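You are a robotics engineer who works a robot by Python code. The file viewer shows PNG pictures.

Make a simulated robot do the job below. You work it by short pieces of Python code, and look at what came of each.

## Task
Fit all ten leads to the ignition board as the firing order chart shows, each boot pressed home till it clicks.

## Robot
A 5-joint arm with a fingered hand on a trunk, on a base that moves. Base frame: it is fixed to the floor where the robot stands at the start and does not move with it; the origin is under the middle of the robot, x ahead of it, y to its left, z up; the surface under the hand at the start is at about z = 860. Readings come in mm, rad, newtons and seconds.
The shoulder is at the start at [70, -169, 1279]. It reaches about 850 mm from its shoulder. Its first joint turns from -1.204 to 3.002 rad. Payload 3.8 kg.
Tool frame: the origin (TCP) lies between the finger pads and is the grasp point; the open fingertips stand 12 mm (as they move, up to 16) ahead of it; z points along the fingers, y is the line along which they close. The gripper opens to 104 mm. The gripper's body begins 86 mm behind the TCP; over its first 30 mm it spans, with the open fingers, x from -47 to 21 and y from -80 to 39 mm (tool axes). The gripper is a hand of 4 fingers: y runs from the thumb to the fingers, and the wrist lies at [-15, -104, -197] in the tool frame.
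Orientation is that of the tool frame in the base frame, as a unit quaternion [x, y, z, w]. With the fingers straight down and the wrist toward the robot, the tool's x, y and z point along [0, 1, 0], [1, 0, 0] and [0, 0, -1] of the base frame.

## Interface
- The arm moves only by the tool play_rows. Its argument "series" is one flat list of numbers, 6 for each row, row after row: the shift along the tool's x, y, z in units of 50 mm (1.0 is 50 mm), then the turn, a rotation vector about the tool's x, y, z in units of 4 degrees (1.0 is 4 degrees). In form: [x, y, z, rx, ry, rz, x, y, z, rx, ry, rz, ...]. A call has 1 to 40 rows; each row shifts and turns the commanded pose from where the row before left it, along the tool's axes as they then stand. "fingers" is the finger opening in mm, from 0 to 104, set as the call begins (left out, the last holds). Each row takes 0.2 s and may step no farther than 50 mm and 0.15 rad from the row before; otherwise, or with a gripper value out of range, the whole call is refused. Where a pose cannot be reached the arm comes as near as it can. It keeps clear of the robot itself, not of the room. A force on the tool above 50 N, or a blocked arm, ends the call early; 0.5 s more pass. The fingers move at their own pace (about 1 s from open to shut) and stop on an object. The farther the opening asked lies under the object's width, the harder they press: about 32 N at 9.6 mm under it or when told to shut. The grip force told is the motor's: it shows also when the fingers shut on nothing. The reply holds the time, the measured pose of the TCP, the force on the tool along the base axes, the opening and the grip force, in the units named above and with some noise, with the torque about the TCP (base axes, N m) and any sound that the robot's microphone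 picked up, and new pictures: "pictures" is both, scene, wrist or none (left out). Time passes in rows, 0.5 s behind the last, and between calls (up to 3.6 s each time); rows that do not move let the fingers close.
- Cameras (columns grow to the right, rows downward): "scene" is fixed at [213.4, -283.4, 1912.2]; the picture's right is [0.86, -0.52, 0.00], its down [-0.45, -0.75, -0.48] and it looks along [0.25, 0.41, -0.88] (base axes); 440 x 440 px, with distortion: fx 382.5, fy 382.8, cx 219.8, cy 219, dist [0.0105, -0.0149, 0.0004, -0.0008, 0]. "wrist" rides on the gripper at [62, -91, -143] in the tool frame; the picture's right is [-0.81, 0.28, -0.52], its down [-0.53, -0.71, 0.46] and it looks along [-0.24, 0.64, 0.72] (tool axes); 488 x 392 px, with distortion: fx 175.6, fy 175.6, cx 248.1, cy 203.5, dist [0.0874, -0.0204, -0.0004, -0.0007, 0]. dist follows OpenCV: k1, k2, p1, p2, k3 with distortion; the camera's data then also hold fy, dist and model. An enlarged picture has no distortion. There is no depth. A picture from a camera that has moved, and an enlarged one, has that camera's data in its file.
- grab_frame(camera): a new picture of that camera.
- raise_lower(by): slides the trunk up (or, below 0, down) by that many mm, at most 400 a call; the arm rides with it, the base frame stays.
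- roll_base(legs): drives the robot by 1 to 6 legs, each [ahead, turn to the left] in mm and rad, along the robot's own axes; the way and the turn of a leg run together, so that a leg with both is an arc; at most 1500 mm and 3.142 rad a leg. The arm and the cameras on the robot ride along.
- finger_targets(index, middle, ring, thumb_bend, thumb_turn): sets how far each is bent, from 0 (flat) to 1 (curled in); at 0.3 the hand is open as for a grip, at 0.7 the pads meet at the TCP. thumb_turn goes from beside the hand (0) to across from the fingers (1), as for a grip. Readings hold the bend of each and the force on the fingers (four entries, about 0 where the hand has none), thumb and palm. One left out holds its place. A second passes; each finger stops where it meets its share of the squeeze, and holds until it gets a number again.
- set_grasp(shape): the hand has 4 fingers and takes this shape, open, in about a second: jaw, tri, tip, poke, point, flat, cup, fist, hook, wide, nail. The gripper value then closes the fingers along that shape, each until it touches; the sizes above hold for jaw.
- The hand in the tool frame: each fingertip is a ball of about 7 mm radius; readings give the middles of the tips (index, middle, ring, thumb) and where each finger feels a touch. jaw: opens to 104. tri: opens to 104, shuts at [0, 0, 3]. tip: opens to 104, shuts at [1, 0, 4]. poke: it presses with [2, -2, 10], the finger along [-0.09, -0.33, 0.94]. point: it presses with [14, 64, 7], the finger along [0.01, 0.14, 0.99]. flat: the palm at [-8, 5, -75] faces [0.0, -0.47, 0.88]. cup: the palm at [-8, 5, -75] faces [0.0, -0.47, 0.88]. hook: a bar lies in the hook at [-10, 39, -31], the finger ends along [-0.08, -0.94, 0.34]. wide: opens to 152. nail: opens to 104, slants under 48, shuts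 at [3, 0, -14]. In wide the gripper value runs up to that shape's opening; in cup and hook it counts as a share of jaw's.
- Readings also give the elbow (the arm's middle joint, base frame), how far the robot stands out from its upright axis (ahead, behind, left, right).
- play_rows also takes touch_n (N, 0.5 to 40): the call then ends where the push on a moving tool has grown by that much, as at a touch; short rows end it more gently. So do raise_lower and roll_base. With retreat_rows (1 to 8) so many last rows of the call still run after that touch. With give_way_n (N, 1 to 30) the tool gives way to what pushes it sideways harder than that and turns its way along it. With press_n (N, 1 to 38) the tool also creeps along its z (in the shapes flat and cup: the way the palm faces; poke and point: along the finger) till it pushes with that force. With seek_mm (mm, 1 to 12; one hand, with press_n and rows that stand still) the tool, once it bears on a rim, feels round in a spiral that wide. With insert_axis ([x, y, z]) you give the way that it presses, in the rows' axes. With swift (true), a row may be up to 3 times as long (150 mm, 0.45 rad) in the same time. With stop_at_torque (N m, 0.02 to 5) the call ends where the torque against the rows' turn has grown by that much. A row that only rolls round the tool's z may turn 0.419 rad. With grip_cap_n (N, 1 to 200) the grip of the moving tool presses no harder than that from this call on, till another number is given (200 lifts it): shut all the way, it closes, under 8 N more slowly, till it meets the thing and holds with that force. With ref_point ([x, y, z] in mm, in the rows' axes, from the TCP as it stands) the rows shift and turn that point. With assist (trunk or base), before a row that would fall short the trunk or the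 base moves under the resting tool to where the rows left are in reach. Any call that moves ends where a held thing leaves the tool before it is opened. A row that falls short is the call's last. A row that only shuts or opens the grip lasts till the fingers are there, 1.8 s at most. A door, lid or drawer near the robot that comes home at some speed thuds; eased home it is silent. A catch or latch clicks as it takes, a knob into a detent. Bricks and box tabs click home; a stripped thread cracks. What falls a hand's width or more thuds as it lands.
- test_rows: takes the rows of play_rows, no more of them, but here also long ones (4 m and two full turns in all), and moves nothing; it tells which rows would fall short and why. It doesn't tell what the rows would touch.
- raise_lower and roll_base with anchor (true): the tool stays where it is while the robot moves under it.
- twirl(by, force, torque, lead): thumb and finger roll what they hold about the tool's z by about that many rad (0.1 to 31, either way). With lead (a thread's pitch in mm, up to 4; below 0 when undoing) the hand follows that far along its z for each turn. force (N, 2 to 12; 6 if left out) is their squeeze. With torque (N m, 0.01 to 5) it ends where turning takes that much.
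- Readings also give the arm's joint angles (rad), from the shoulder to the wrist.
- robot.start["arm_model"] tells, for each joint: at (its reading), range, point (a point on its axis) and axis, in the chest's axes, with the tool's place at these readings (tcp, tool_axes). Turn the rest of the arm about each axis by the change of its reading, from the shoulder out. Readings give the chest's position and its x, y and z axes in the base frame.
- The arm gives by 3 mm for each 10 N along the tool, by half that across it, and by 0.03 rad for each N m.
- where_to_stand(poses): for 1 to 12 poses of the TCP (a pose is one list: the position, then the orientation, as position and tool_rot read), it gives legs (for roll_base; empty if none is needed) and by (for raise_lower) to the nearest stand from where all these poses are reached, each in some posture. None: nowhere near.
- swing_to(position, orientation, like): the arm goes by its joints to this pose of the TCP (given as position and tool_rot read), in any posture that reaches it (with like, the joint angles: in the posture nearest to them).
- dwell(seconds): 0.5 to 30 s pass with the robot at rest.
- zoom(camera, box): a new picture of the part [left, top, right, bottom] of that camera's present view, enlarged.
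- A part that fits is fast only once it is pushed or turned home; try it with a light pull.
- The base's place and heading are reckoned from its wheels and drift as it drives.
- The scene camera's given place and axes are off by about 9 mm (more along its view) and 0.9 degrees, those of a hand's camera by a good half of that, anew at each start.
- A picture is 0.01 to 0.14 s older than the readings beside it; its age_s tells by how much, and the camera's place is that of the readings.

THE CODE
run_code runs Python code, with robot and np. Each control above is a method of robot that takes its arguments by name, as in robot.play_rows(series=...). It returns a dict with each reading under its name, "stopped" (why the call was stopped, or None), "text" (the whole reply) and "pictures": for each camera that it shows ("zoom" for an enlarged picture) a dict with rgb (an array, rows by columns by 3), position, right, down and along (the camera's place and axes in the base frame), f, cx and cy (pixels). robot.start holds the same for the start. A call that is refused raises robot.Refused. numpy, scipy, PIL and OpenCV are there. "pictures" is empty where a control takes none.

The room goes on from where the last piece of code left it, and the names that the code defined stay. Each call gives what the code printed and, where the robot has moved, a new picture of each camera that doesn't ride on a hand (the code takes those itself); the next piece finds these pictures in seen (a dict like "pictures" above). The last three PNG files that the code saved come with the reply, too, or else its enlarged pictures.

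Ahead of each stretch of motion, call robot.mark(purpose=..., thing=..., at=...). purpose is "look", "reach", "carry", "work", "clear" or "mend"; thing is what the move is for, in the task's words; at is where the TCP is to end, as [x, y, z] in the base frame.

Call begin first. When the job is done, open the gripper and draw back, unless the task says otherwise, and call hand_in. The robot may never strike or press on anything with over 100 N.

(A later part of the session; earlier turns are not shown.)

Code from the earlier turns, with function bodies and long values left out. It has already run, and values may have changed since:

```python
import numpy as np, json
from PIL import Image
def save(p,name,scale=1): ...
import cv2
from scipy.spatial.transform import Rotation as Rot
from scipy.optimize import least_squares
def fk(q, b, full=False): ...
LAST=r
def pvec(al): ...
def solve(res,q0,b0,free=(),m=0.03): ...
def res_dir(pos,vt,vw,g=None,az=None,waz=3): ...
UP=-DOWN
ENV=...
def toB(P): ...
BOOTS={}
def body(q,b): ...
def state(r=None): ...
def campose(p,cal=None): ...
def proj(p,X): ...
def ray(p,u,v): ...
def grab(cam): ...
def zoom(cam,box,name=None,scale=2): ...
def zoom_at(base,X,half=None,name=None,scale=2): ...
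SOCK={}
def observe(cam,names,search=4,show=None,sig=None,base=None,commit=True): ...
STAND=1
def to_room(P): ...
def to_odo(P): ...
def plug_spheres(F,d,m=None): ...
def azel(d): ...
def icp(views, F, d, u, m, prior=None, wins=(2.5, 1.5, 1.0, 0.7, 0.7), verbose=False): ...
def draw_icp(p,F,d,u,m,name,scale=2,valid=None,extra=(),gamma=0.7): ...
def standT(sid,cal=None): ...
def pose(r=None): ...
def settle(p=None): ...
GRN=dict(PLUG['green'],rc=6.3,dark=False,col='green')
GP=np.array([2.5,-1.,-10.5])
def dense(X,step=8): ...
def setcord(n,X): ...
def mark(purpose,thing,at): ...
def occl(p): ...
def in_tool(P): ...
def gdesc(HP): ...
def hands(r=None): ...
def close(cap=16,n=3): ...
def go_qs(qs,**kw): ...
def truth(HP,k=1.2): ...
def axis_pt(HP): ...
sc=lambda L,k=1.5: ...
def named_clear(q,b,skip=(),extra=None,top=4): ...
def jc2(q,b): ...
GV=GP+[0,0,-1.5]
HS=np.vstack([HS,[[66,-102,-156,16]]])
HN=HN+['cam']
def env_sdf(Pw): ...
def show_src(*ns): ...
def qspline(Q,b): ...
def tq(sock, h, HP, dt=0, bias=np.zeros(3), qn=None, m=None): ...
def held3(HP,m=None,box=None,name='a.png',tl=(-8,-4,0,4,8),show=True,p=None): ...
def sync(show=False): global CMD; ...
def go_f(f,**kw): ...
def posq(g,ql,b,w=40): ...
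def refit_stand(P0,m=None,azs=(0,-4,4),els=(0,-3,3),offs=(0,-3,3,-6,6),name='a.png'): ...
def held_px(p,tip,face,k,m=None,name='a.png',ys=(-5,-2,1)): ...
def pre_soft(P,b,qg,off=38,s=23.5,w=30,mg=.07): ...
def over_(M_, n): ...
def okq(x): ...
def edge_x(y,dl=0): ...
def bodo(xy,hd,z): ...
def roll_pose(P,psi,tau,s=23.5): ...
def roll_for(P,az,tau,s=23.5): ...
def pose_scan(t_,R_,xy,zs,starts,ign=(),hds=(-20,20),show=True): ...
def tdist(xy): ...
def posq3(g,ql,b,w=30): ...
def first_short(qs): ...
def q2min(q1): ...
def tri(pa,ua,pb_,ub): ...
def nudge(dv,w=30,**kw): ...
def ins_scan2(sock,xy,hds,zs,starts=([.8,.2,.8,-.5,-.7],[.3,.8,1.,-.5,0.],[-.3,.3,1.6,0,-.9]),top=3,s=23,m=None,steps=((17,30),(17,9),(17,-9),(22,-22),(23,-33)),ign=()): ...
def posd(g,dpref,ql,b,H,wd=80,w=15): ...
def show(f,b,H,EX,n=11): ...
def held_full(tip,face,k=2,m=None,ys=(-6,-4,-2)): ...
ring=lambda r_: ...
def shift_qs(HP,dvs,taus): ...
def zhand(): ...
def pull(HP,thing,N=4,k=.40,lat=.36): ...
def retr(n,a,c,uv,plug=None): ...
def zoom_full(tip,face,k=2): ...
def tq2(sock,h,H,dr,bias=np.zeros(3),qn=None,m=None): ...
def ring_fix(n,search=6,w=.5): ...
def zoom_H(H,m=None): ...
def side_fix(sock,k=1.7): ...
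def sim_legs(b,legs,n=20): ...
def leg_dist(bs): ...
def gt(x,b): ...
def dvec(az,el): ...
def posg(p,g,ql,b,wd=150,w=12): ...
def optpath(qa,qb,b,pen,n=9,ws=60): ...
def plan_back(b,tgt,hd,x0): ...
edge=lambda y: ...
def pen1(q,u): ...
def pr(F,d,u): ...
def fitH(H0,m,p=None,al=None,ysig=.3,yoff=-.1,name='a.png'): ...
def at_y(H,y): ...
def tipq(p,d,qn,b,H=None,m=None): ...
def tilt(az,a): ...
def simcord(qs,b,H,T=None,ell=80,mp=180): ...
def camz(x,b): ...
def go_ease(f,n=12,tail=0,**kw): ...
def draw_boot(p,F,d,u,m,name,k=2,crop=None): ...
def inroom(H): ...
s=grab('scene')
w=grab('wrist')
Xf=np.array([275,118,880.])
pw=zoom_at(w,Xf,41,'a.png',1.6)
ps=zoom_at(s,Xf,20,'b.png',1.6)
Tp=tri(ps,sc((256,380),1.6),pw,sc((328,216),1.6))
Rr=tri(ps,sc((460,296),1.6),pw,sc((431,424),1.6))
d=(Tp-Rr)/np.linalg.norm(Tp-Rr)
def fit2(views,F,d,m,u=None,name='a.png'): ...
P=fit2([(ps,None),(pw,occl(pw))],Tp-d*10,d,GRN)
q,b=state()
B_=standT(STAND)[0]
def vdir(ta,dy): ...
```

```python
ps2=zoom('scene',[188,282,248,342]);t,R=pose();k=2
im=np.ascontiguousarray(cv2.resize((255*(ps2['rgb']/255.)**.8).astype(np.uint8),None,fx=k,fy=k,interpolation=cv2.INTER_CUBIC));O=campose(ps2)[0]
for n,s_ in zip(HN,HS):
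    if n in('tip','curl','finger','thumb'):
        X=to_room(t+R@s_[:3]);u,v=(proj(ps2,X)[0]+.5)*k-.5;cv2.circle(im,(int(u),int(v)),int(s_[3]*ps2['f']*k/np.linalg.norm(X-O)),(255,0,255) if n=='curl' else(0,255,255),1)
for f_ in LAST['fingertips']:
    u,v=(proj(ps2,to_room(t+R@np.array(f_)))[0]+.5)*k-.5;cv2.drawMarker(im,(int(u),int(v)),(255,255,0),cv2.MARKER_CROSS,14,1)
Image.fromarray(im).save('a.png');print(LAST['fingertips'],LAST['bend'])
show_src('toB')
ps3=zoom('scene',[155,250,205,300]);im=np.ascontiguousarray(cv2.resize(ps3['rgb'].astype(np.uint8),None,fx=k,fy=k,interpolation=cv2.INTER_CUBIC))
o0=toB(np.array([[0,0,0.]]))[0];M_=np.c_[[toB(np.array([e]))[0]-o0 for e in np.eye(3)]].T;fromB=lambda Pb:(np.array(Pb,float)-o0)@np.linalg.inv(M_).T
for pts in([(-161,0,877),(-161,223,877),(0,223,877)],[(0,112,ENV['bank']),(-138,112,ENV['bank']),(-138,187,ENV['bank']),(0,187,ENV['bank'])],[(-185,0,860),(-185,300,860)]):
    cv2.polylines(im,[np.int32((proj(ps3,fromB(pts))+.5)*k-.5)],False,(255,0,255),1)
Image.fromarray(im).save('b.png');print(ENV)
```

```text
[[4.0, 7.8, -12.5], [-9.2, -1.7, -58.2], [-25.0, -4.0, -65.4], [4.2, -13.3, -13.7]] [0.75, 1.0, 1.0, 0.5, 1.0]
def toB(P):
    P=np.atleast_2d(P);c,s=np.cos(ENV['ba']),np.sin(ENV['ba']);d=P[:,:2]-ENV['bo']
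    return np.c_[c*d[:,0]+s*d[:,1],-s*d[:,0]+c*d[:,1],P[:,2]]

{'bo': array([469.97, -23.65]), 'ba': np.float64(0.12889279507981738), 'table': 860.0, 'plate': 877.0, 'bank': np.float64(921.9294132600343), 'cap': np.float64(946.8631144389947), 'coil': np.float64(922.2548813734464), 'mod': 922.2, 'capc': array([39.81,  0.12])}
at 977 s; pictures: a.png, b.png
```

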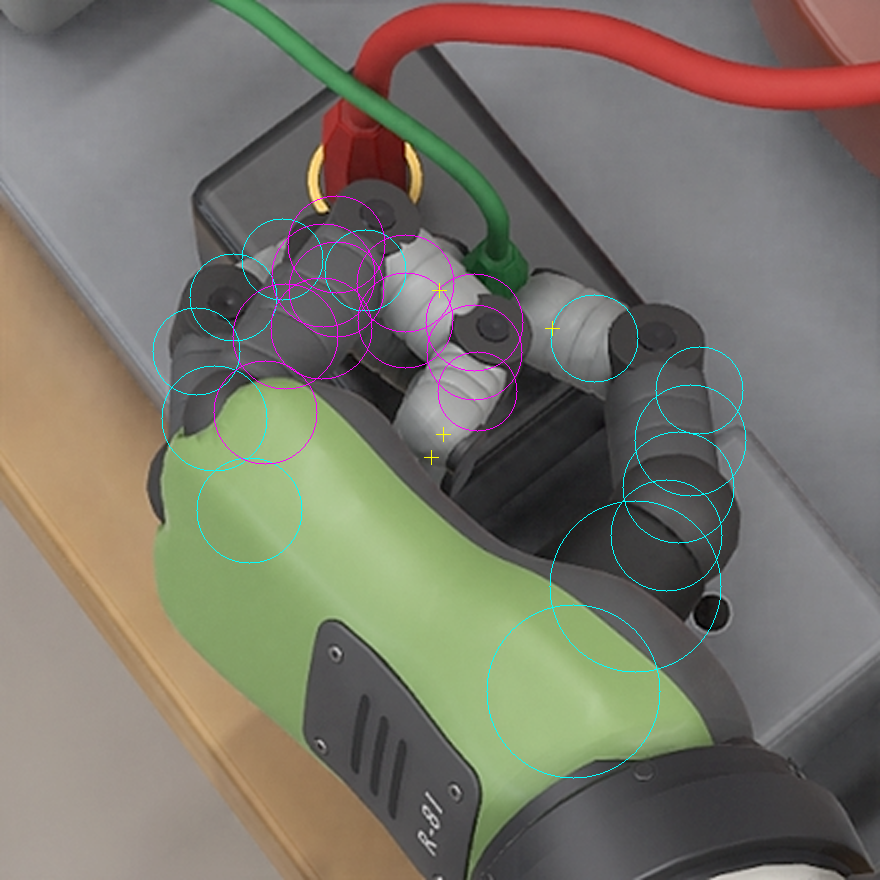

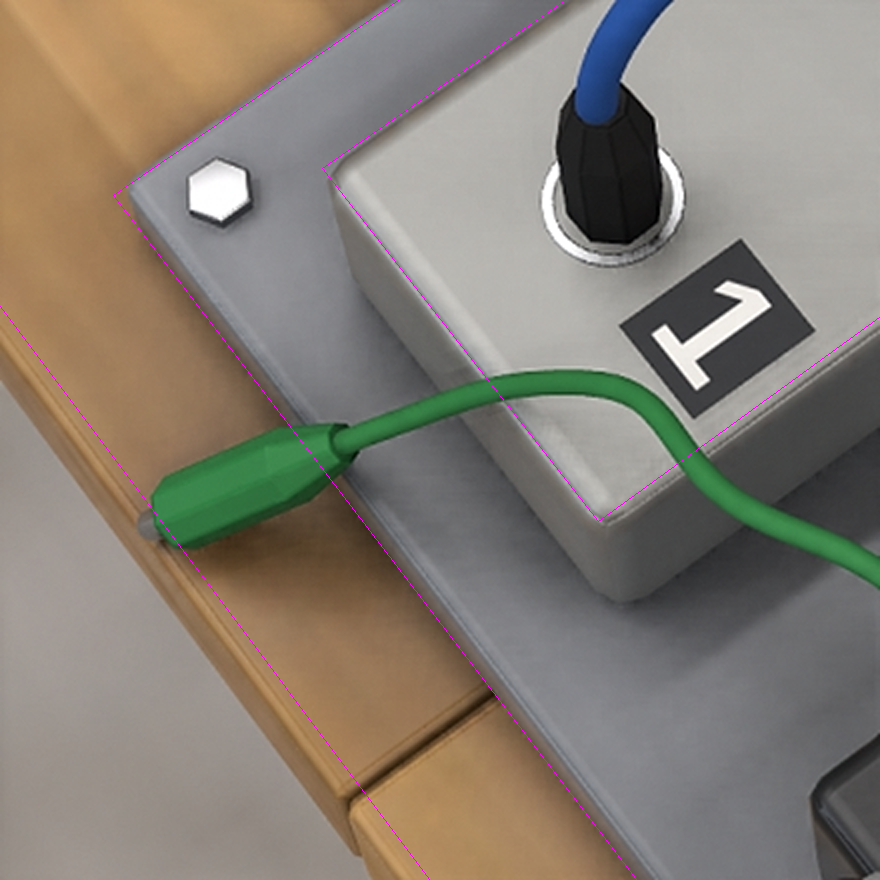

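```python
HS0=HS.copy()
for i,n in enumerate(HN):
    if n=='curl' and HS[i,2]>-50: HS[i,2]+=4.5
def epi(pa,uva,pb,uvb):
    cb=dense(np.c_[np.array(uvb),np.zeros(len(uvb))],.5)[:,:2];out=[]
    for u in uva:
        o1,v1=ray(pa,*u);best=None
        for ub in cb:
            o2,v2=ray(pb,*ub);k=np.linalg.lstsq(np.c_[v1,-v2],o2-o1,rcond=None)[0];A,B=o1+v1*k[0],o2+v2*k[1];m_=np.linalg.norm(A-B)
            if best is None or m_<best[0]: best=(m_,(A+B)/2)
        out.append(best)
    return out
for m_,X in epi(ps3,sc([(345,440),(420,410),(500,385),(570,380),(630,395)],2),pw,sc([(431,424),(470,485),(520,545),(570,597),(610,627)],1.6)): print('%.1f'%m_,X)
pw4=zoom('wrist',[215,135,295,199],'a.png',1.6)
```

```text
0.0 [293.39 112.11 894.89]
0.0 [304.64 104.69 909.92]
0.0 [315.44  94.65 928.95]
5.6 [321.29  86.21 938.12]
12.3 [324.61  78.86 938.9 ]
at 977 s; pictures: a.png
```

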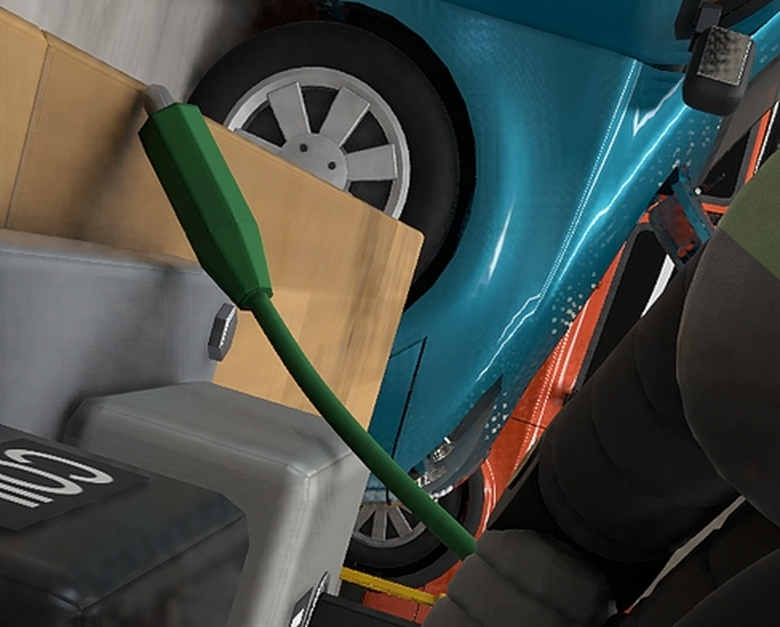

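```python
GC=np.array([[293.4,112.1,894.9],[304.6,104.7,909.9],[315.4,94.7,929],[320,83,945],[323,68,960],[331,45,977],[343,15,990],[354,-10,993],[359,-28,982],[359,-34,962]]);setcord('G',GC)
def clr(x,bb,keys=('plate','bankL','table')):
    s_,nm=body(x,bb);o=env_sdf(to_room(s_[:,:3]));return np.array([(o[k]-s_[:,3]).min()+(1.5 if k=='plate' else 0) for k in keys])
q,b=state()
for z in(1468,):
  bb=b.copy();bb[3]=z
  for s_ in(21,23):
   for ta in(12,15,18,21,24):
    for dy in(.05,.12,.19,.26):
        x,_,e=solve(res_dir(to_odo(P[0]-P[1]*s_),vdir(ta,dy),B_.T@P[1],g=GV),[.1,.24,1.,.1,-.1],bb,m=.05)
        c=clr(x,bb,('plate','bankL','table','cordG'))
        if e<1 and c[:3].min()>-1: R_=B_@fk(x,bb)[1];print(s_,ta,dy,x,'z',np.round(azel(R_[:,2])),'y',np.round(azel(R_[:,1])),c.round(1))
```

```text
21 18 0.19 [ 0.1   0.22  0.97  0.15 -0.42] z [ 43. -46.] y [106.  24.] [ 0.5 11.5  2.5  2. ]
21 18 0.26 [ 0.1   0.22  1.05 -0.02 -0.44] z [ 37. -49.] y [105.  18.] [ 0.8 10.9  6.4  2.2]
21 21 0.12 [ 0.1   0.22  0.97  0.14 -0.31] z [ 46. -49.] y [102.  26.] [ 1.7  7.5  1.3 -0.3]
21 21 0.19 [ 0.1   0.22  1.05 -0.03 -0.34] z [ 39. -53.] y [101.  20.] [2.  6.8 5.3 0.4]
21 21 0.26 [ 0.12  0.22  1.1  -0.22 -0.36] z [ 31. -57.] y [99. 14.] [2.8 5.6 9.7 1.2]
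21 24 0.05 [ 0.1   0.23  0.97  0.15 -0.22] z [ 49. -51.] y [98. 28.] [ 2.9  3.7  0.1 -2.5]
21 24 0.12 [ 0.1   0.23  1.05 -0.04 -0.24] z [ 43. -55.] y [96. 22.] [ 3.3  2.9  4.2 -2.2]
21 24 0.19 [ 0.12  0.22  1.11 -0.23 -0.26] z [ 34. -60.] y [95. 16.] [ 4.   1.5  8.9 -1.2]
21 24 0.26 [ 0.16  0.22  1.13 -0.43 -0.27] z [ 20. -65.] y [92.  8.] [ 5.4 -0.5 13.8  0.2]
23 18 0.12 [ 0.11  0.22  0.89  0.31 -0.38] z [ 47. -43.] y [107.  29.] [-0.8 10.8  0.2  1.2]
23 18 0.19 [ 0.1   0.22  0.98  0.14 -0.41] z [ 43. -46.] y [106.  24.] [-0.6 10.6  3.9  1.8]
23 18 0.26 [ 0.1   0.22  1.06 -0.03 -0.44] z [ 37. -50.] y [105.  18.] [0.1 9.9 7.8 2. ]
23 21 0.12 [ 0.1   0.23  0.98  0.14 -0.31] z [ 45. -49.] y [102.  26.] [ 0.5  6.6  2.6 -0.7]
23 21 0.19 [ 0.1   0.23  1.06 -0.04 -0.34] z [ 39. -53.] y [101.  20.] [1.  5.7 6.7 0. ]
23 21 0.26 [ 0.11  0.22  1.11 -0.23 -0.36] z [ 31. -57.] y [99. 14.] [ 2.3  4.3 11.2  1. ]
23 24 0.05 [ 0.1   0.23  0.98  0.14 -0.21] z [ 49. -51.] y [97. 28.] [ 1.7  2.8  1.5 -2.8]
23 24 0.12 [ 0.1   0.23  1.06 -0.05 -0.23] z [ 42. -56.] y [96. 22.] [ 2.2  1.8  5.7 -2.6]
23 24 0.19 [ 0.12  0.23  1.11 -0.24 -0.25] z [ 33. -60.] y [94. 15.] [ 3.3  0.2 10.4 -1.5]
at 977 s; pictures: none, as the robot has not moved
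```

```python
show_src('true_cmd','moff')
sync();q,b=state();B_=standT(STAND)[0];t_,R_=fk(q,b);g0=to_room(t_+R_@GP);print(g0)
qg,_,e=solve(res_dir(to_odo(P[0]-P[1]*21.5),vdir(21,.16),B_.T@P[1],g=GV),[.1,.24,1.,.1,-.1],b,m=.05);print(qg,clr(qg,b,('plate','bankL','table','cordG')))
qp=pre_soft(P,b,qg,off=34,s=21.5);gpre=to_room(fk(qp,b)[0]+fk(qp,b)[1]@GP);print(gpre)
zh=B_@zhand()
q1=posq(g0-zh*22+[0,0,4],q,b);q2=posq(g0-zh*48+[-6,6,10],q+(qp-q)*.12,b);q3=posq([278,-15,955],q+(qp-q)*.45,b);q4=posq([262,55,935],q+(qp-q)*.8,b)
fR=qspline([q,q1,q2,q3,q4,qp],b)
for s_ in np.linspace(0,1,17):
    x=fR(s_);t_,R_=fk(x,b);print('%.2f'%s_,to_room(t_+R_@GP).round(0),x,'z',np.round(azel(B_@R_[:,2])),okq(x),named_clear(x,b,(),None,3))
```

```text
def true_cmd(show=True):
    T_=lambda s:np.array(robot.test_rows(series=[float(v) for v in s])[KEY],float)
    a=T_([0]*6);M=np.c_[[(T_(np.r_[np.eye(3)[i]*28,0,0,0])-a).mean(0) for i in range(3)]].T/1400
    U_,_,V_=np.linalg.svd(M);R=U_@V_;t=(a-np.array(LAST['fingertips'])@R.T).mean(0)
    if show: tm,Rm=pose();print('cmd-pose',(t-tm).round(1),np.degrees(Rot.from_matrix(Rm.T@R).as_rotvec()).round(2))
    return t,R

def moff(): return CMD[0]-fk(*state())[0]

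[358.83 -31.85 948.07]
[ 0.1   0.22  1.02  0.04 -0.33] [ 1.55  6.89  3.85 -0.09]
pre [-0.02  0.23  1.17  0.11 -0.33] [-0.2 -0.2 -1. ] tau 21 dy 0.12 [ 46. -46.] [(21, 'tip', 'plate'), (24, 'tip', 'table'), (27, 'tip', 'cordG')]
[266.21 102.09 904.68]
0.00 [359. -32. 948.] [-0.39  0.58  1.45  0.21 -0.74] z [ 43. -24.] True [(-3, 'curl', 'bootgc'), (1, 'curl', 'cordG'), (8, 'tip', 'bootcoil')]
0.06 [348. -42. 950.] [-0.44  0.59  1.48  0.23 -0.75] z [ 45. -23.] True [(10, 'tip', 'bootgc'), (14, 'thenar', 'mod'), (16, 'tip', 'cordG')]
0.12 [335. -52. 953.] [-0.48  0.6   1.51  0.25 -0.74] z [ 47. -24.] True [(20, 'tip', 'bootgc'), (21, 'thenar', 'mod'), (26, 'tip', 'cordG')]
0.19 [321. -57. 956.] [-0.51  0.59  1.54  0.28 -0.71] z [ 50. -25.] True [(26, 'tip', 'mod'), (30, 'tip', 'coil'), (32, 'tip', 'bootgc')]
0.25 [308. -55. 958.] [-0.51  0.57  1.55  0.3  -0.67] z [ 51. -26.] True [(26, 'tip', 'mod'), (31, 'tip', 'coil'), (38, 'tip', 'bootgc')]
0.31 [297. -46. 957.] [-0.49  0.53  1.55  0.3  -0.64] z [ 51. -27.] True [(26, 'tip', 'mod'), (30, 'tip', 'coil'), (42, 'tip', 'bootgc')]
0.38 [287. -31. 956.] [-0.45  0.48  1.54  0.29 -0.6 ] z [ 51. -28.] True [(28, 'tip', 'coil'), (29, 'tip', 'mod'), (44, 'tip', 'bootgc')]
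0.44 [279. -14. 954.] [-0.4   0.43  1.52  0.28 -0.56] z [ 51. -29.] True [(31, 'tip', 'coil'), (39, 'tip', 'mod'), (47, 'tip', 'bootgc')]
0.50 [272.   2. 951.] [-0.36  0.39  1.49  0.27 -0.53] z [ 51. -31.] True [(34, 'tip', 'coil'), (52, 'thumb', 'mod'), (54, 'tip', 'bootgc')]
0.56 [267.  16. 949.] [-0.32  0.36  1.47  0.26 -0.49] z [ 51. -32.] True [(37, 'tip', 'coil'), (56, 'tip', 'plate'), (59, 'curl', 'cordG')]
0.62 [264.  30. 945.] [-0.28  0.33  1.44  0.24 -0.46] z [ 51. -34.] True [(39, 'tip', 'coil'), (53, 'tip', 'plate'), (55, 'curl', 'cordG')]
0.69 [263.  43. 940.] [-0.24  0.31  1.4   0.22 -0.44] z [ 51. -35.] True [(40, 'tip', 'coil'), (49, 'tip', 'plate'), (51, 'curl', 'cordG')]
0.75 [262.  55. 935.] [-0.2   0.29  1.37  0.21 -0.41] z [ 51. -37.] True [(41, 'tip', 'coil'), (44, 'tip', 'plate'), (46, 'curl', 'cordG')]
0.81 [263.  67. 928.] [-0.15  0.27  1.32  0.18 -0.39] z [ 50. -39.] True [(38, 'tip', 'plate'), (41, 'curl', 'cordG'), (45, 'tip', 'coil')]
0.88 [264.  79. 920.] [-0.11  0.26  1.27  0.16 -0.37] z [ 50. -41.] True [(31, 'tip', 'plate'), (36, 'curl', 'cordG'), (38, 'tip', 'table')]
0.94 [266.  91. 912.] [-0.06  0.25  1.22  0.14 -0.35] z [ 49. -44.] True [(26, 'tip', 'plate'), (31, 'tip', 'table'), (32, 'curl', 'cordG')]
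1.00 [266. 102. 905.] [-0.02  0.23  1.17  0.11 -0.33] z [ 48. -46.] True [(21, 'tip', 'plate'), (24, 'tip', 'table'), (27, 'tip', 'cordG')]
at 977 s; pictures: scene
```

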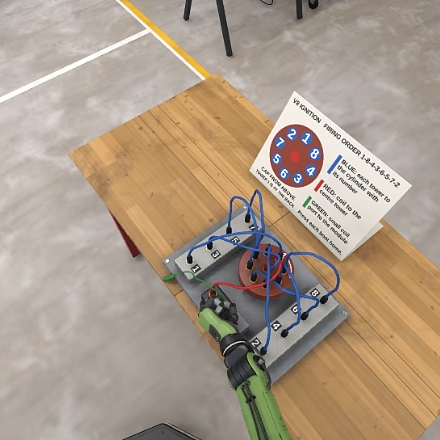

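```python
mark('reach','free boot of the green lead',fk(qp,b)[0])
r=go_f(fR,head=3,fingers=20,dmax=24);hands()
s=grab('scene');ps=zoom_at(s,P[0]-P[1]*15,20);w=grab('wrist');pw=zoom_at(w,P[0]-P[1]*10,50)
save(ps,'b.png',1.6)
P1=refit_stand(P,m=GRN,azs=(0,),offs=(0,-2,2))
print(P1[0]-P[0],gdesc(in_tool(P1)))
zoom('scene',[195,280,245,330],'c.png',1.5);
```

```text
t982 pos[288.8  97.1 899.6] q[-0.01  0.23  1.16  0.12 -0.33] b(-118.7 -369.6 77.96 z1468.5) F[-0.2, -0.5, 0.5] gap20.4 ff0.1  
   rows 15 err [0.7 0.1 0.6] [-0.2 -0.2  0. ]
  tips [2.7, 16.8, -14.4] [3.3, -18.4, -14.4] ff [0.0, 0.1, 0.0, 0.0, 0.1, 0.0] touch None M [0.03, 0.01, -0.01]
face [268.78 127.75 867.91] az 150.1 el -43.1 fit 79/80 0.04 fc 1.0
[2.01 2.35 0.28] s 34.1 axis-GP [-12.   -0.   28.5] mid -0.8 tau 22.9 dy 0.135
at 982 s; pictures: scene, b.png, a.png, c.png
```

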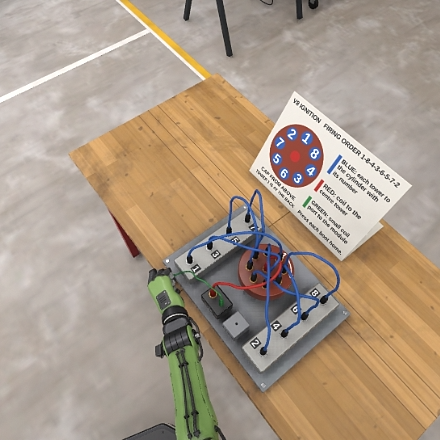

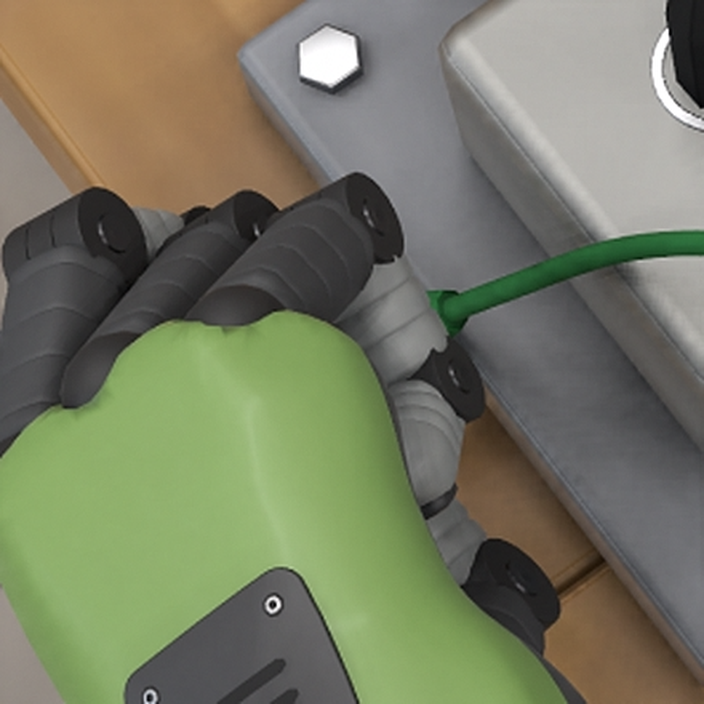

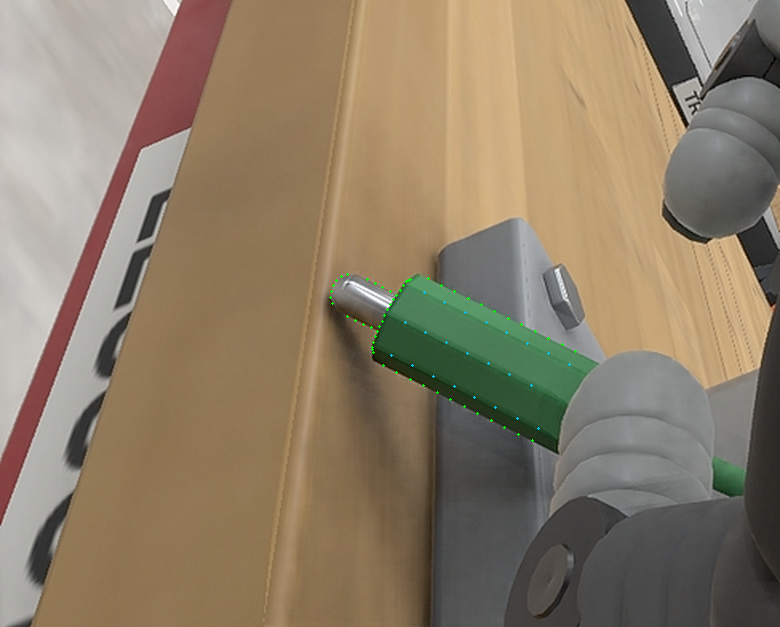

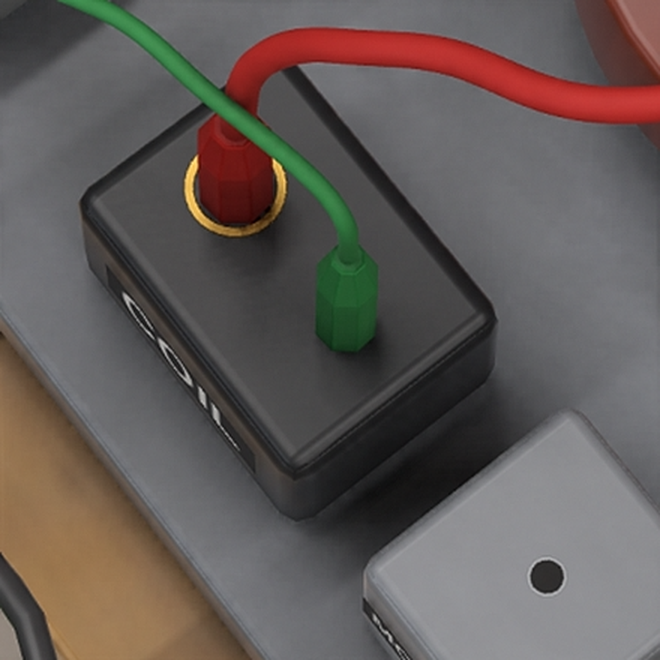

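```python
s=grab('scene');og=observe('scene',['gm'],4,None,commit=False,base=s)['gm'];print('gm by scene',og[0]-SOCK['gm'],og[1],og[2]);GM_RAY=(campose(og[3])[0],og[0].copy())
GRN.update(rc=6.46,rp=2.77,pin=9.9)
P1=refit_stand(P1,m=GRN,azs=(0,),offs=(0,));print(gdesc(in_tool(P1)))
w=grab('wrist');O=campose(w)[0];print(O,np.linalg.norm(P1[0]-O))
ps=zoom_at(s,P[0]-P[1]*30,14);im=draw_boot(ps,*P1,GRN,'b.png',2)
```

```text
gm by scene [-0.17 -0.13  0.  ] 1.0017365875498576 5.6197854586233404
face [267.76 125.69 868.69] az 149.6 el -43.2 fit 78/79 0.04 fc 1.0
s 33.7 axis-GP [-11.1  -1.2  26.4] mid -0.8 tau 23.2 dy 0.139
[183.53 -37.85 929.32] 193.6926040931424
at 982 s; pictures: a.png, b.png
```

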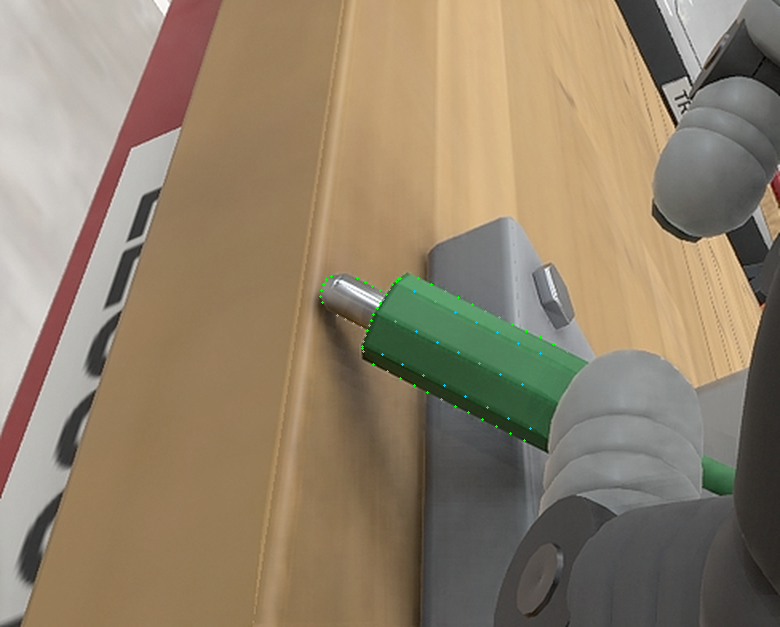

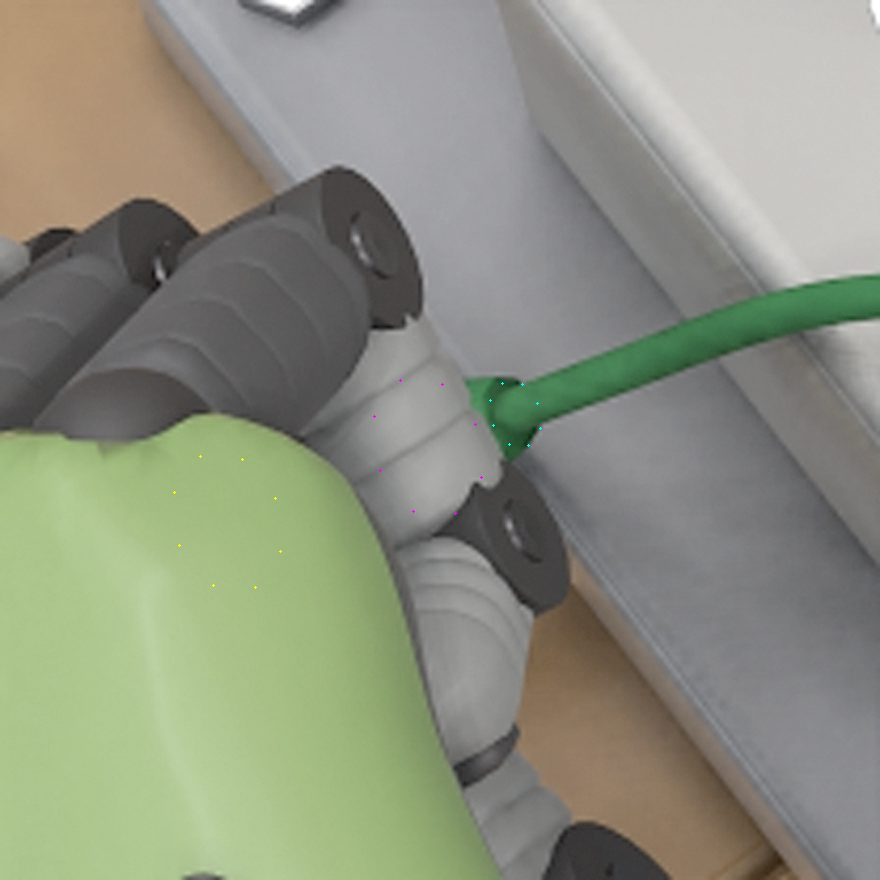

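```python
P=P1;sync()
def tail_path2(P,v,s,gv,U=(.2,.42,.62,.8,.92,.98,1)):
    F,d,u=P;q,b=state();t,R=pose();tm,Rm=fk(q,b);dR=R@Rm.T;off=t-tm;dd=standT(STAND)[0].T@d;g=to_odo(F-d*s)
    qe,_,er=solve(lambda t_,R_:np.r_[t_+off+dR@R_@gv-g,200*(dR@R_@v-dd)],q,b,m=.04)
    def loc(x): t_,R_=fk(x,b);R_=dR@R_;return R_.T@(g-t_-off),R_.T@dd
    l0,v0=loc(q);qs=[]
    for u_ in U:
        k=min(1,u_*1.6);lt=np.r_[l0[:2]+(gv-l0)[:2]*k,l0[2]+(gv-l0)[2]*u_];ql=q+(qe-q)*u_
        x=least_squares(lambda x:np.r_[loc(x)[0]-lt,30*(x-ql)],ql).x;qs.append(x)
        l,vv=loc(x);print(x,(l-gv).round(1),'tau %.0f dy %.2f'%(np.degrees(np.arctan2(vv[2],vv[0])),vv[1]),clr(x,b,('plate','bankL','table','cordG')).round(1))
    return qs
qs=tail_path2(P,vdir(22,.14),21.5,np.array([2.5,-1.2,-13.3]))
if clr(qs[-1],state()[1]).min()>-1:
    mark('reach','free boot of the green lead',fk(qs[-1],state()[1])[0])
    r=go_qs(qs,touch_n=3);hands();settle()
    P2=refit_stand(P,m=GRN,azs=(0,),offs=(0,-2,2));print(P2[0]-P[0],gdesc(in_tool(P2)),'|',gdesc(in_tool(P)))
```

```text
[ 0.01  0.23  1.12  0.14 -0.33] [-0.   0.4 27.1] tau 23 dy 0.14 [17.9 28.5 19.4 21.8]
[ 0.04  0.23  1.06  0.17 -0.34] [-0.   0.2 19.6] tau 23 dy 0.14 [12.5 23.6 14.2 16.4]
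[ 0.06  0.22  1.01  0.19 -0.35] [-0.  -0.  12.9] tau 22 dy 0.14 [ 8.4 19.   9.5 11.1]
[ 0.09  0.22  0.97  0.21 -0.35] [-0.  -0.   6.8] tau 22 dy 0.14 [ 5.  15.   5.2  6.3]
[ 0.1   0.22  0.94  0.23 -0.35] [-0.  -0.   2.7] tau 22 dy 0.14 [ 2.4 11.9  2.4  3. ]
[ 0.11  0.22  0.92  0.23 -0.36] [-0.  -0.   0.7] tau 22 dy 0.14 [ 1.3 10.4  1.   1.4]
[ 0.11  0.22  0.92  0.24 -0.36] [0. 0. 0.] tau 22 dy 0.14 [ 0.9 10.   0.6  0.8]
t984 pos[303.4 113.9 877.3] q[ 0.11  0.22  0.93  0.22 -0.35] b(-120.3 -371.3 77.97 z1467.0) F[-3.3, -0.1, 0.6] gap20.8 ff0.2 | STOP: stopped in row 7: the force on the tool changed by as much as was aske 
   rows 7 err [-1.7 -0.7  2.2] [0. 0. 0.]
  tips [2.7, 16.8, -14.4] [2.4, -18.1, -16.5] ff [0.1, 0.0, 0.0, 0.0, 3.3, 0.0] touch [None, [-5.1, -39.7, -15.3]] M [-0.04, 0.0, -0.14]
face [267.51 125.21 869.29] az 150.4 el -43.0 fit 70/72 0.08 fc 1.0
[-0.24 -0.48  0.6 ] s 21.2 axis-GP [ 0.5 -0.5 -1.2] mid -0.7 tau 21.4 dy 0.137 | s 21.6 axis-GP [ 0.4 -0.6 -0.7] mid -0.7 tau 22.0 dy 0.143
at 984 s; pictures: scene, a.png
```

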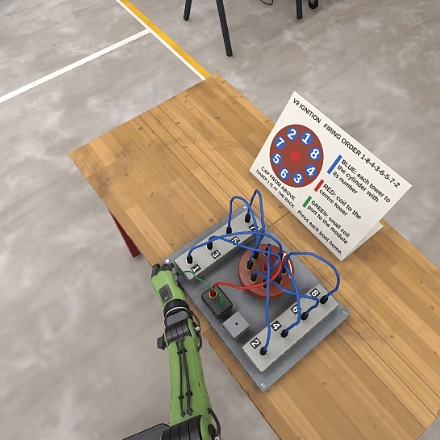

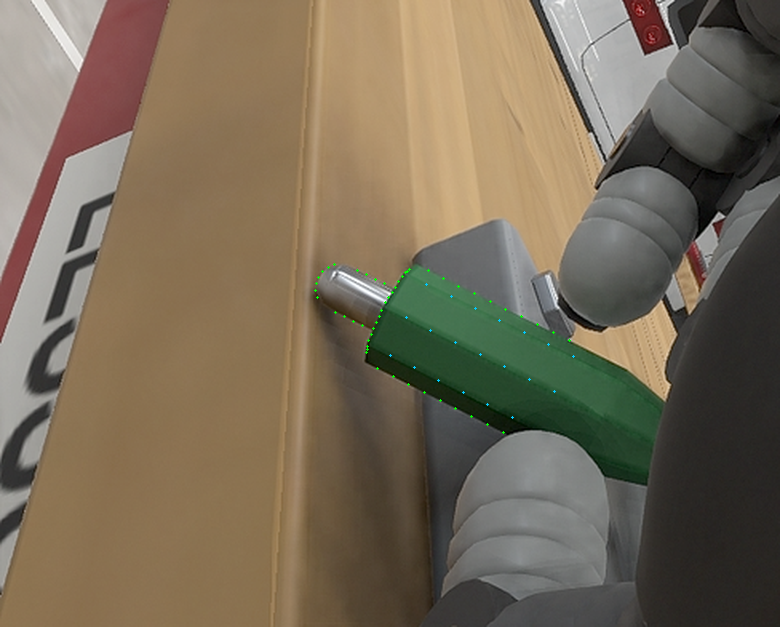

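```python
P=P2;sync();q,b=state();print('now',clr(q,b,('plate','bankL','table','cordG')))
qs=tail_path2(P,vdir(23,.2),20.5,np.array([2.5,-1.2,-13.0]),U=(.4,.75,1))
```

```text
now [ 1.86 10.64  0.17  1.54]
[ 0.11  0.22  0.97  0.13 -0.35] [ 0.4 -0.1  0.9] tau 22 dy 0.16 [2.5 9.6 1.  0.8]
[ 0.11  0.22  1.    0.05 -0.34] [-0.  -0.   0.4] tau 23 dy 0.18 [3.  8.6 2.  0.3]
[ 0.11  0.22  1.03 -0.01 -0.34] [-0. -0. -0.] tau 23 dy 0.20 [ 3.   7.7  3.  -0.1]
at 984 s; pictures: scene
```

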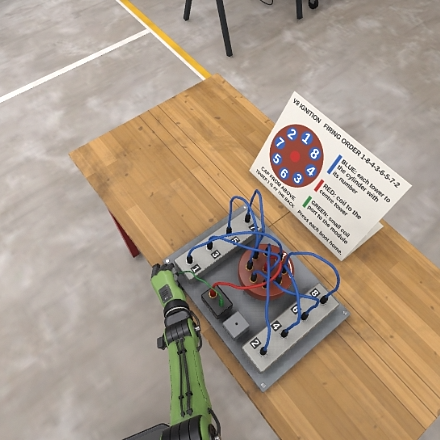

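```python
r=go_qs(qs,touch_n=3);hands();settle()
P2=refit_stand(P,m=GRN,azs=(0,),offs=(0,-2,2));print(P2[0]-P[0],gdesc(in_tool(P2)),'|',gdesc(in_tool(P)))
```

```text
t986 pos[305.2 113.2 873.3] q[ 0.11  0.22  1.03 -0.01 -0.34] b(-119.9 -369.7 77.95 z1468.7) F[-1.7, 0.2, -0.8] gap20.3 ff0.1  
   rows 3 err [ 1.7  0.3 -0.1] [-0.  -0.1  0.2]
  tips [2.7, 16.8, -14.4] [1.7, -18.1, -15.1] ff [0.1, 0.1, 0.0, 0.0, 2.4, 0.0] touch [None, [-7.2, -39.3, -15.7]] M [0.06, -0.07, -0.09]
face [268.86 126.02 868.96] az 149.5 el -43.3 fit 73/74 0.07 fc 1.0
[ 1.35  0.8  -0.33] s 20.6 axis-GP [ 0.7  0.5 -1.9] mid -0.7 tau 23.7 dy 0.203 | s 21.0 axis-GP [ 1.3  0.2 -3. ] mid -0.7 tau 23.1 dy 0.199
at 985 s; pictures: scene, a.png
```

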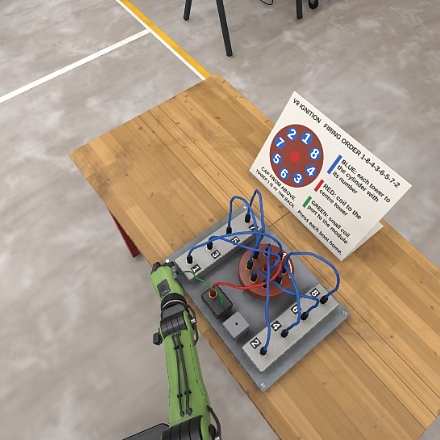

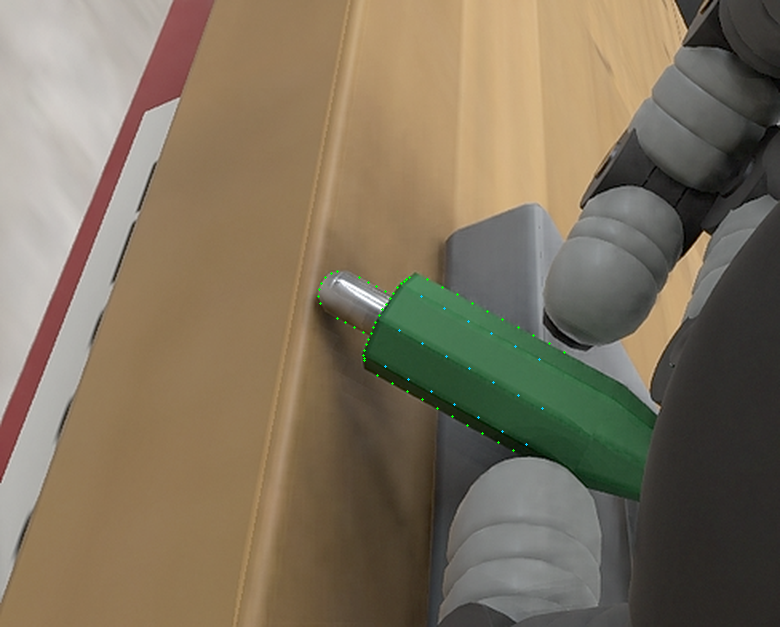

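```python
P=P2;sync();close(14,5)
H0=in_tool(P);c,s_=axis_pt(H0);d0=H0[1]*[1,.4,1];d0/=np.linalg.norm(d0);H0=(GP+[0,-1,-3.5]+d0*19.5,d0,H0[2]-d0*(H0[2]@d0))
p_=zoom_H(H0,GRN);save(p_,'b.png',1.8)
HP=held3(H0,m=GRN,p=p_,tl=(-5,0,5))
```

```text
t987 pos[303.5 112.3 873.3] q[ 0.1   0.22  1.04 -0.02 -0.34] b(-119.5 -369.8 77.96 z1468.7) F[-0.2, -0.4, -0.3] gap9.2 ff6.2  ['mean force: [-1.0, -0.03, -0.04]']
  tips [3.4, 10.6, -13.7] [2.7, -12.9, -16.4] ff [4.6, 0.0, 0.0, 0.0, 4.4, 0.1] touch [[3.2, 6.5, -13.5], [2.8, -6.7, -16.3]] M [0.0, -0.04, 0.01]
-5 s 19.5 axis-GP [ 0.3  0.2 -1.2] mid -1.2 tau 11.8 dy 0.000 tip [31.56 -0.76 -5.72] kinds [(6, 8), (11, 26), (0, 10), (3, 7), (3, 18)] rms 0.108 sc -29.5
0 s 19.0 axis-GP [ 0.7  0.4 -1.8] mid -1.2 tau 22.2 dy 0.031 tip [29.92  0.3  -1.37] kinds [(6, 8), (8, 26), (0, 10), (7, 7), (9, 18)] rms 0.114 sc -18.1
5 s 18.7 axis-GP [ 1.   0.4 -2. ] mid -1.2 tau 27.1 dy 0.072 tip [28.9   1.43  0.44] kinds [(5, 8), (8, 26), (0, 10), (5, 7), (7, 18)] rms 0.117 sc -26.9
held s 19.0 axis-GP [ 0.7  0.4 -1.8] mid -1.2 tau 22.2 dy 0.031 tip [29.92  0.3  -1.37] n 1
at 987 s; pictures: scene, b.png, a.png
```

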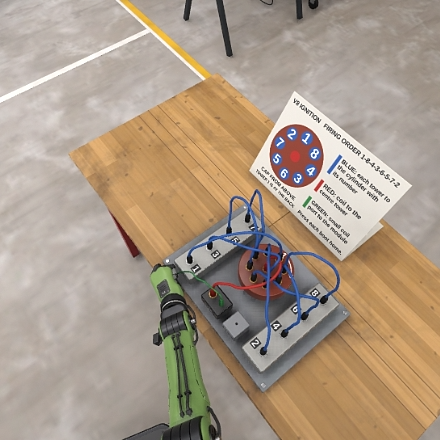

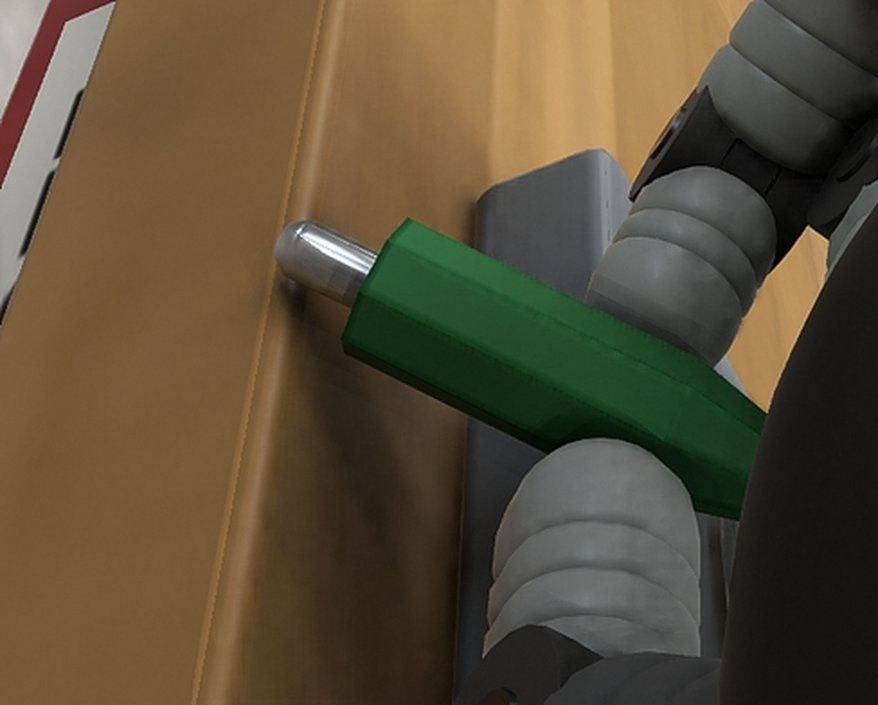

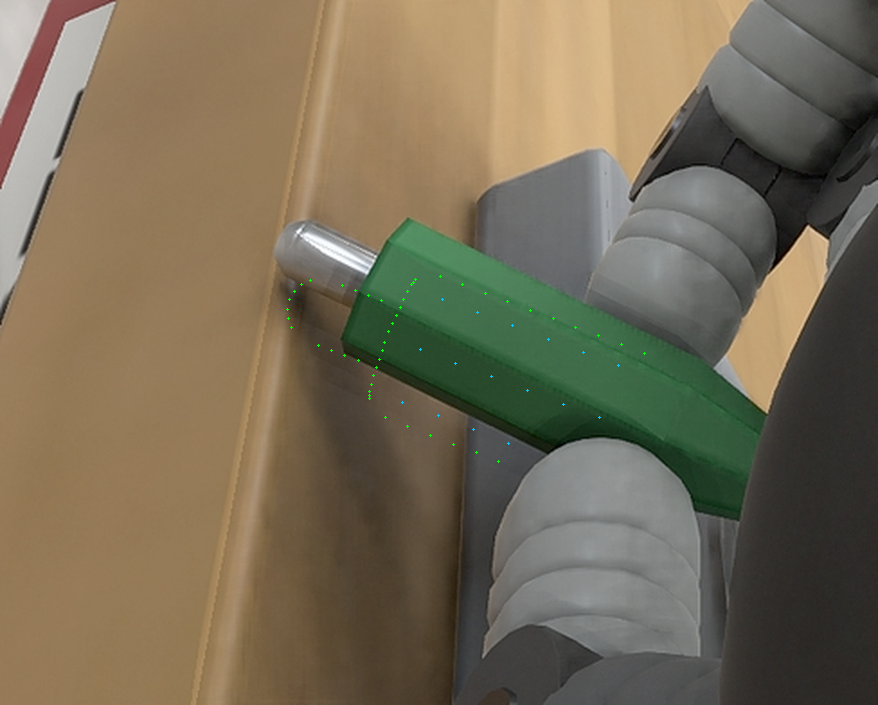

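```python
HP=held_px(p_,(275,243),(372,280),1.8,GRN)
HP=fitH(in_tool(P) if False else HP,GRN,p_,yoff=.4,ysig=.6,name='b.png');print(gdesc(in_tool(P)))
```

```text
86 s 22.2 axis-GP [ 1.7  0.6 -4.3] mid -1.2 tau 22.2 dy 0.142 fit 70/71 0.06 tip [33.55  4.19 -2.78] dir [155. -45.]
86 s 22.2 axis-GP [ 1.6  0.7 -4.3] mid -1.2 tau 22.2 dy 0.142 fit 70/71 0.06 tip [33.55  4.2  -2.77] dir [155. -45.]
85 s 22.2 axis-GP [ 1.6  0.7 -4.3] mid -1.2 tau 22.2 dy 0.141 fit 70/71 0.07 tip [33.54  4.21 -2.73] dir [155. -45.]
85 s 22.2 axis-GP [ 1.6  0.7 -4.3] mid -1.2 tau 22.2 dy 0.141 fit 70/71 0.07 tip [33.54  4.21 -2.73] dir [155. -45.]
s 22.2 axis-GP [ 1.7  0.6 -4.3] mid -1.2 tau 22.2 dy 0.142 tip [33.56  4.16 -2.83] fit 71/71 0.067
s 18.2 axis-GP [ 0.2  1.4 -1.2] mid -1.2 tau 23.7 dy 0.205
at 987 s; pictures: a.png, b.png
```

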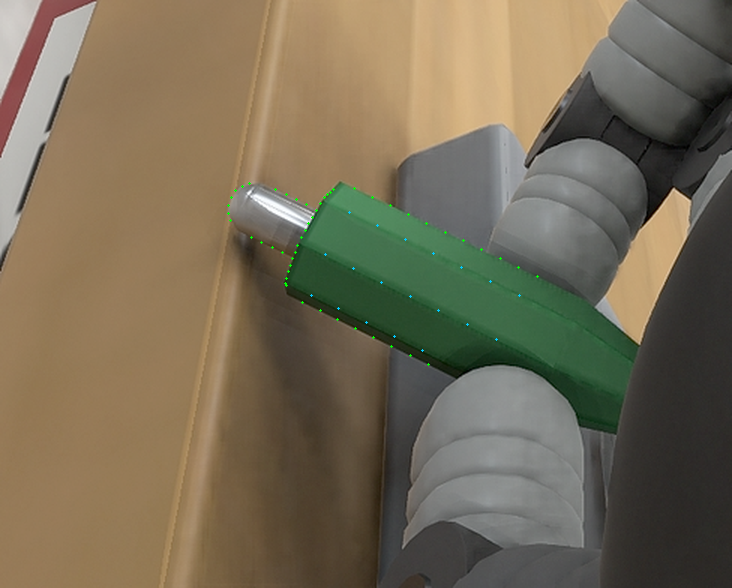

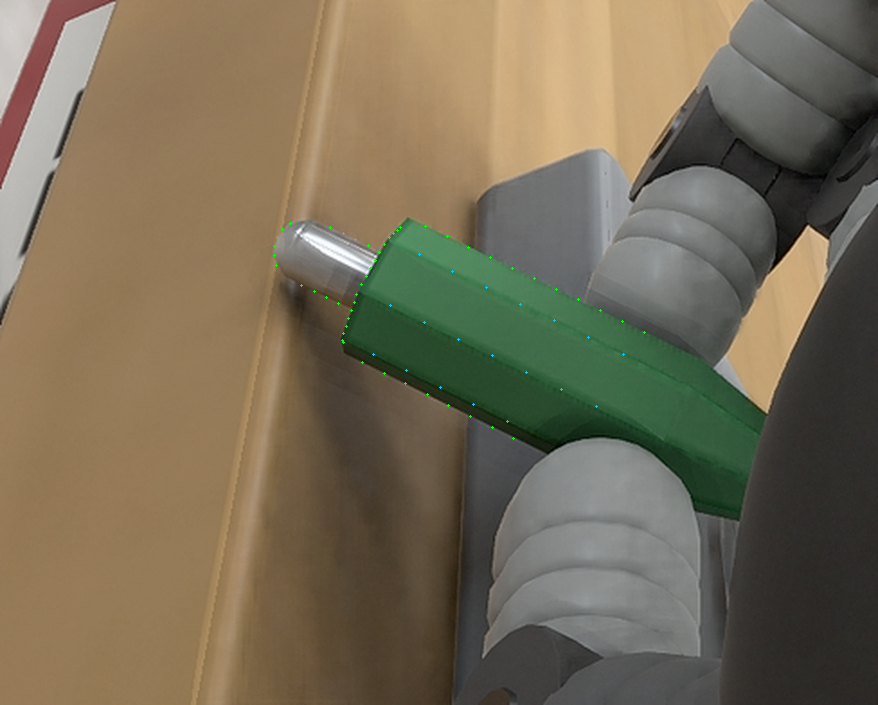

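```python
HT=HP;HP=truth(HT,-1.2);print(gdesc(HP));setcord('G',None)
sync();q,b=state();B_=standT(STAND)[0];EXg=plug_spheres(HT[0],HT[1],GRN)
print('clearance at gm')
for ta,dy in((22,0),(22,.14),(25,0),(25,.14),(28,0)):
    d=vdir(ta,dy);Hn=(GP+d*22.2+[0,0,-3],d,np.array([0,1.,0]));row=[]
    for h in(10,-3,-11):
        x=tq(SOCK['gm'],h,Hn,0,qn=np.array([-.5,.66,1.42,.35,-.69]),m=GRN);row.append(named_clear(x,b,(),None,2))
    print(ta,dy,round(azel(B_@fk(x,b)[1][:,2])[0]),row)
```

```text
s 22.0 axis-GP [ 2.1 -0.  -5.2] mid -1.2 tau 22.2 dy 0.142
clearance at gm
22 0 51 [[(14, 'thenar', 'bootc2'), (18, 'thenar', 'cordL2c')], [(13, 'thenar', 'bankR'), (14, 'thenar', 'bootc2')], [(5, 'thenar', 'bankR'), (13, 'tip', 'mod')]]
22 0.14 48 [[(18, 'thenar', 'bootc2'), (21, 'thenar', 'cordL2c')], [(15, 'tip', 'mod'), (16, 'thenar', 'bootc2')], [(7, 'tip', 'mod'), (10, 'thenar', 'bankR')]]
25 0 50 [[(17, 'thenar', 'bootc2'), (20, 'thenar', 'cordL2c')], [(16, 'thenar', 'bankR'), (16, 'thenar', 'bootc2')], [(8, 'thenar', 'bankR'), (13, 'tip', 'mod')]]
25 0.14 46 [[(21, 'thenar', 'bootc2'), (23, 'thenar', 'cordL2c')], [(15, 'tip', 'mod'), (19, 'thenar', 'bootc2')], [(7, 'tip', 'mod'), (12, 'thenar', 'bankR')]]
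28 0 48 [[(20, 'thenar', 'bootc2'), (22, 'thenar', 'cordL2c')], [(18, 'thenar', 'bootc2'), (19, 'thenar', 'bankR')], [(11, 'thenar', 'bankR'), (13, 'tip', 'mod')]]
at 987 s; pictures: scene
```

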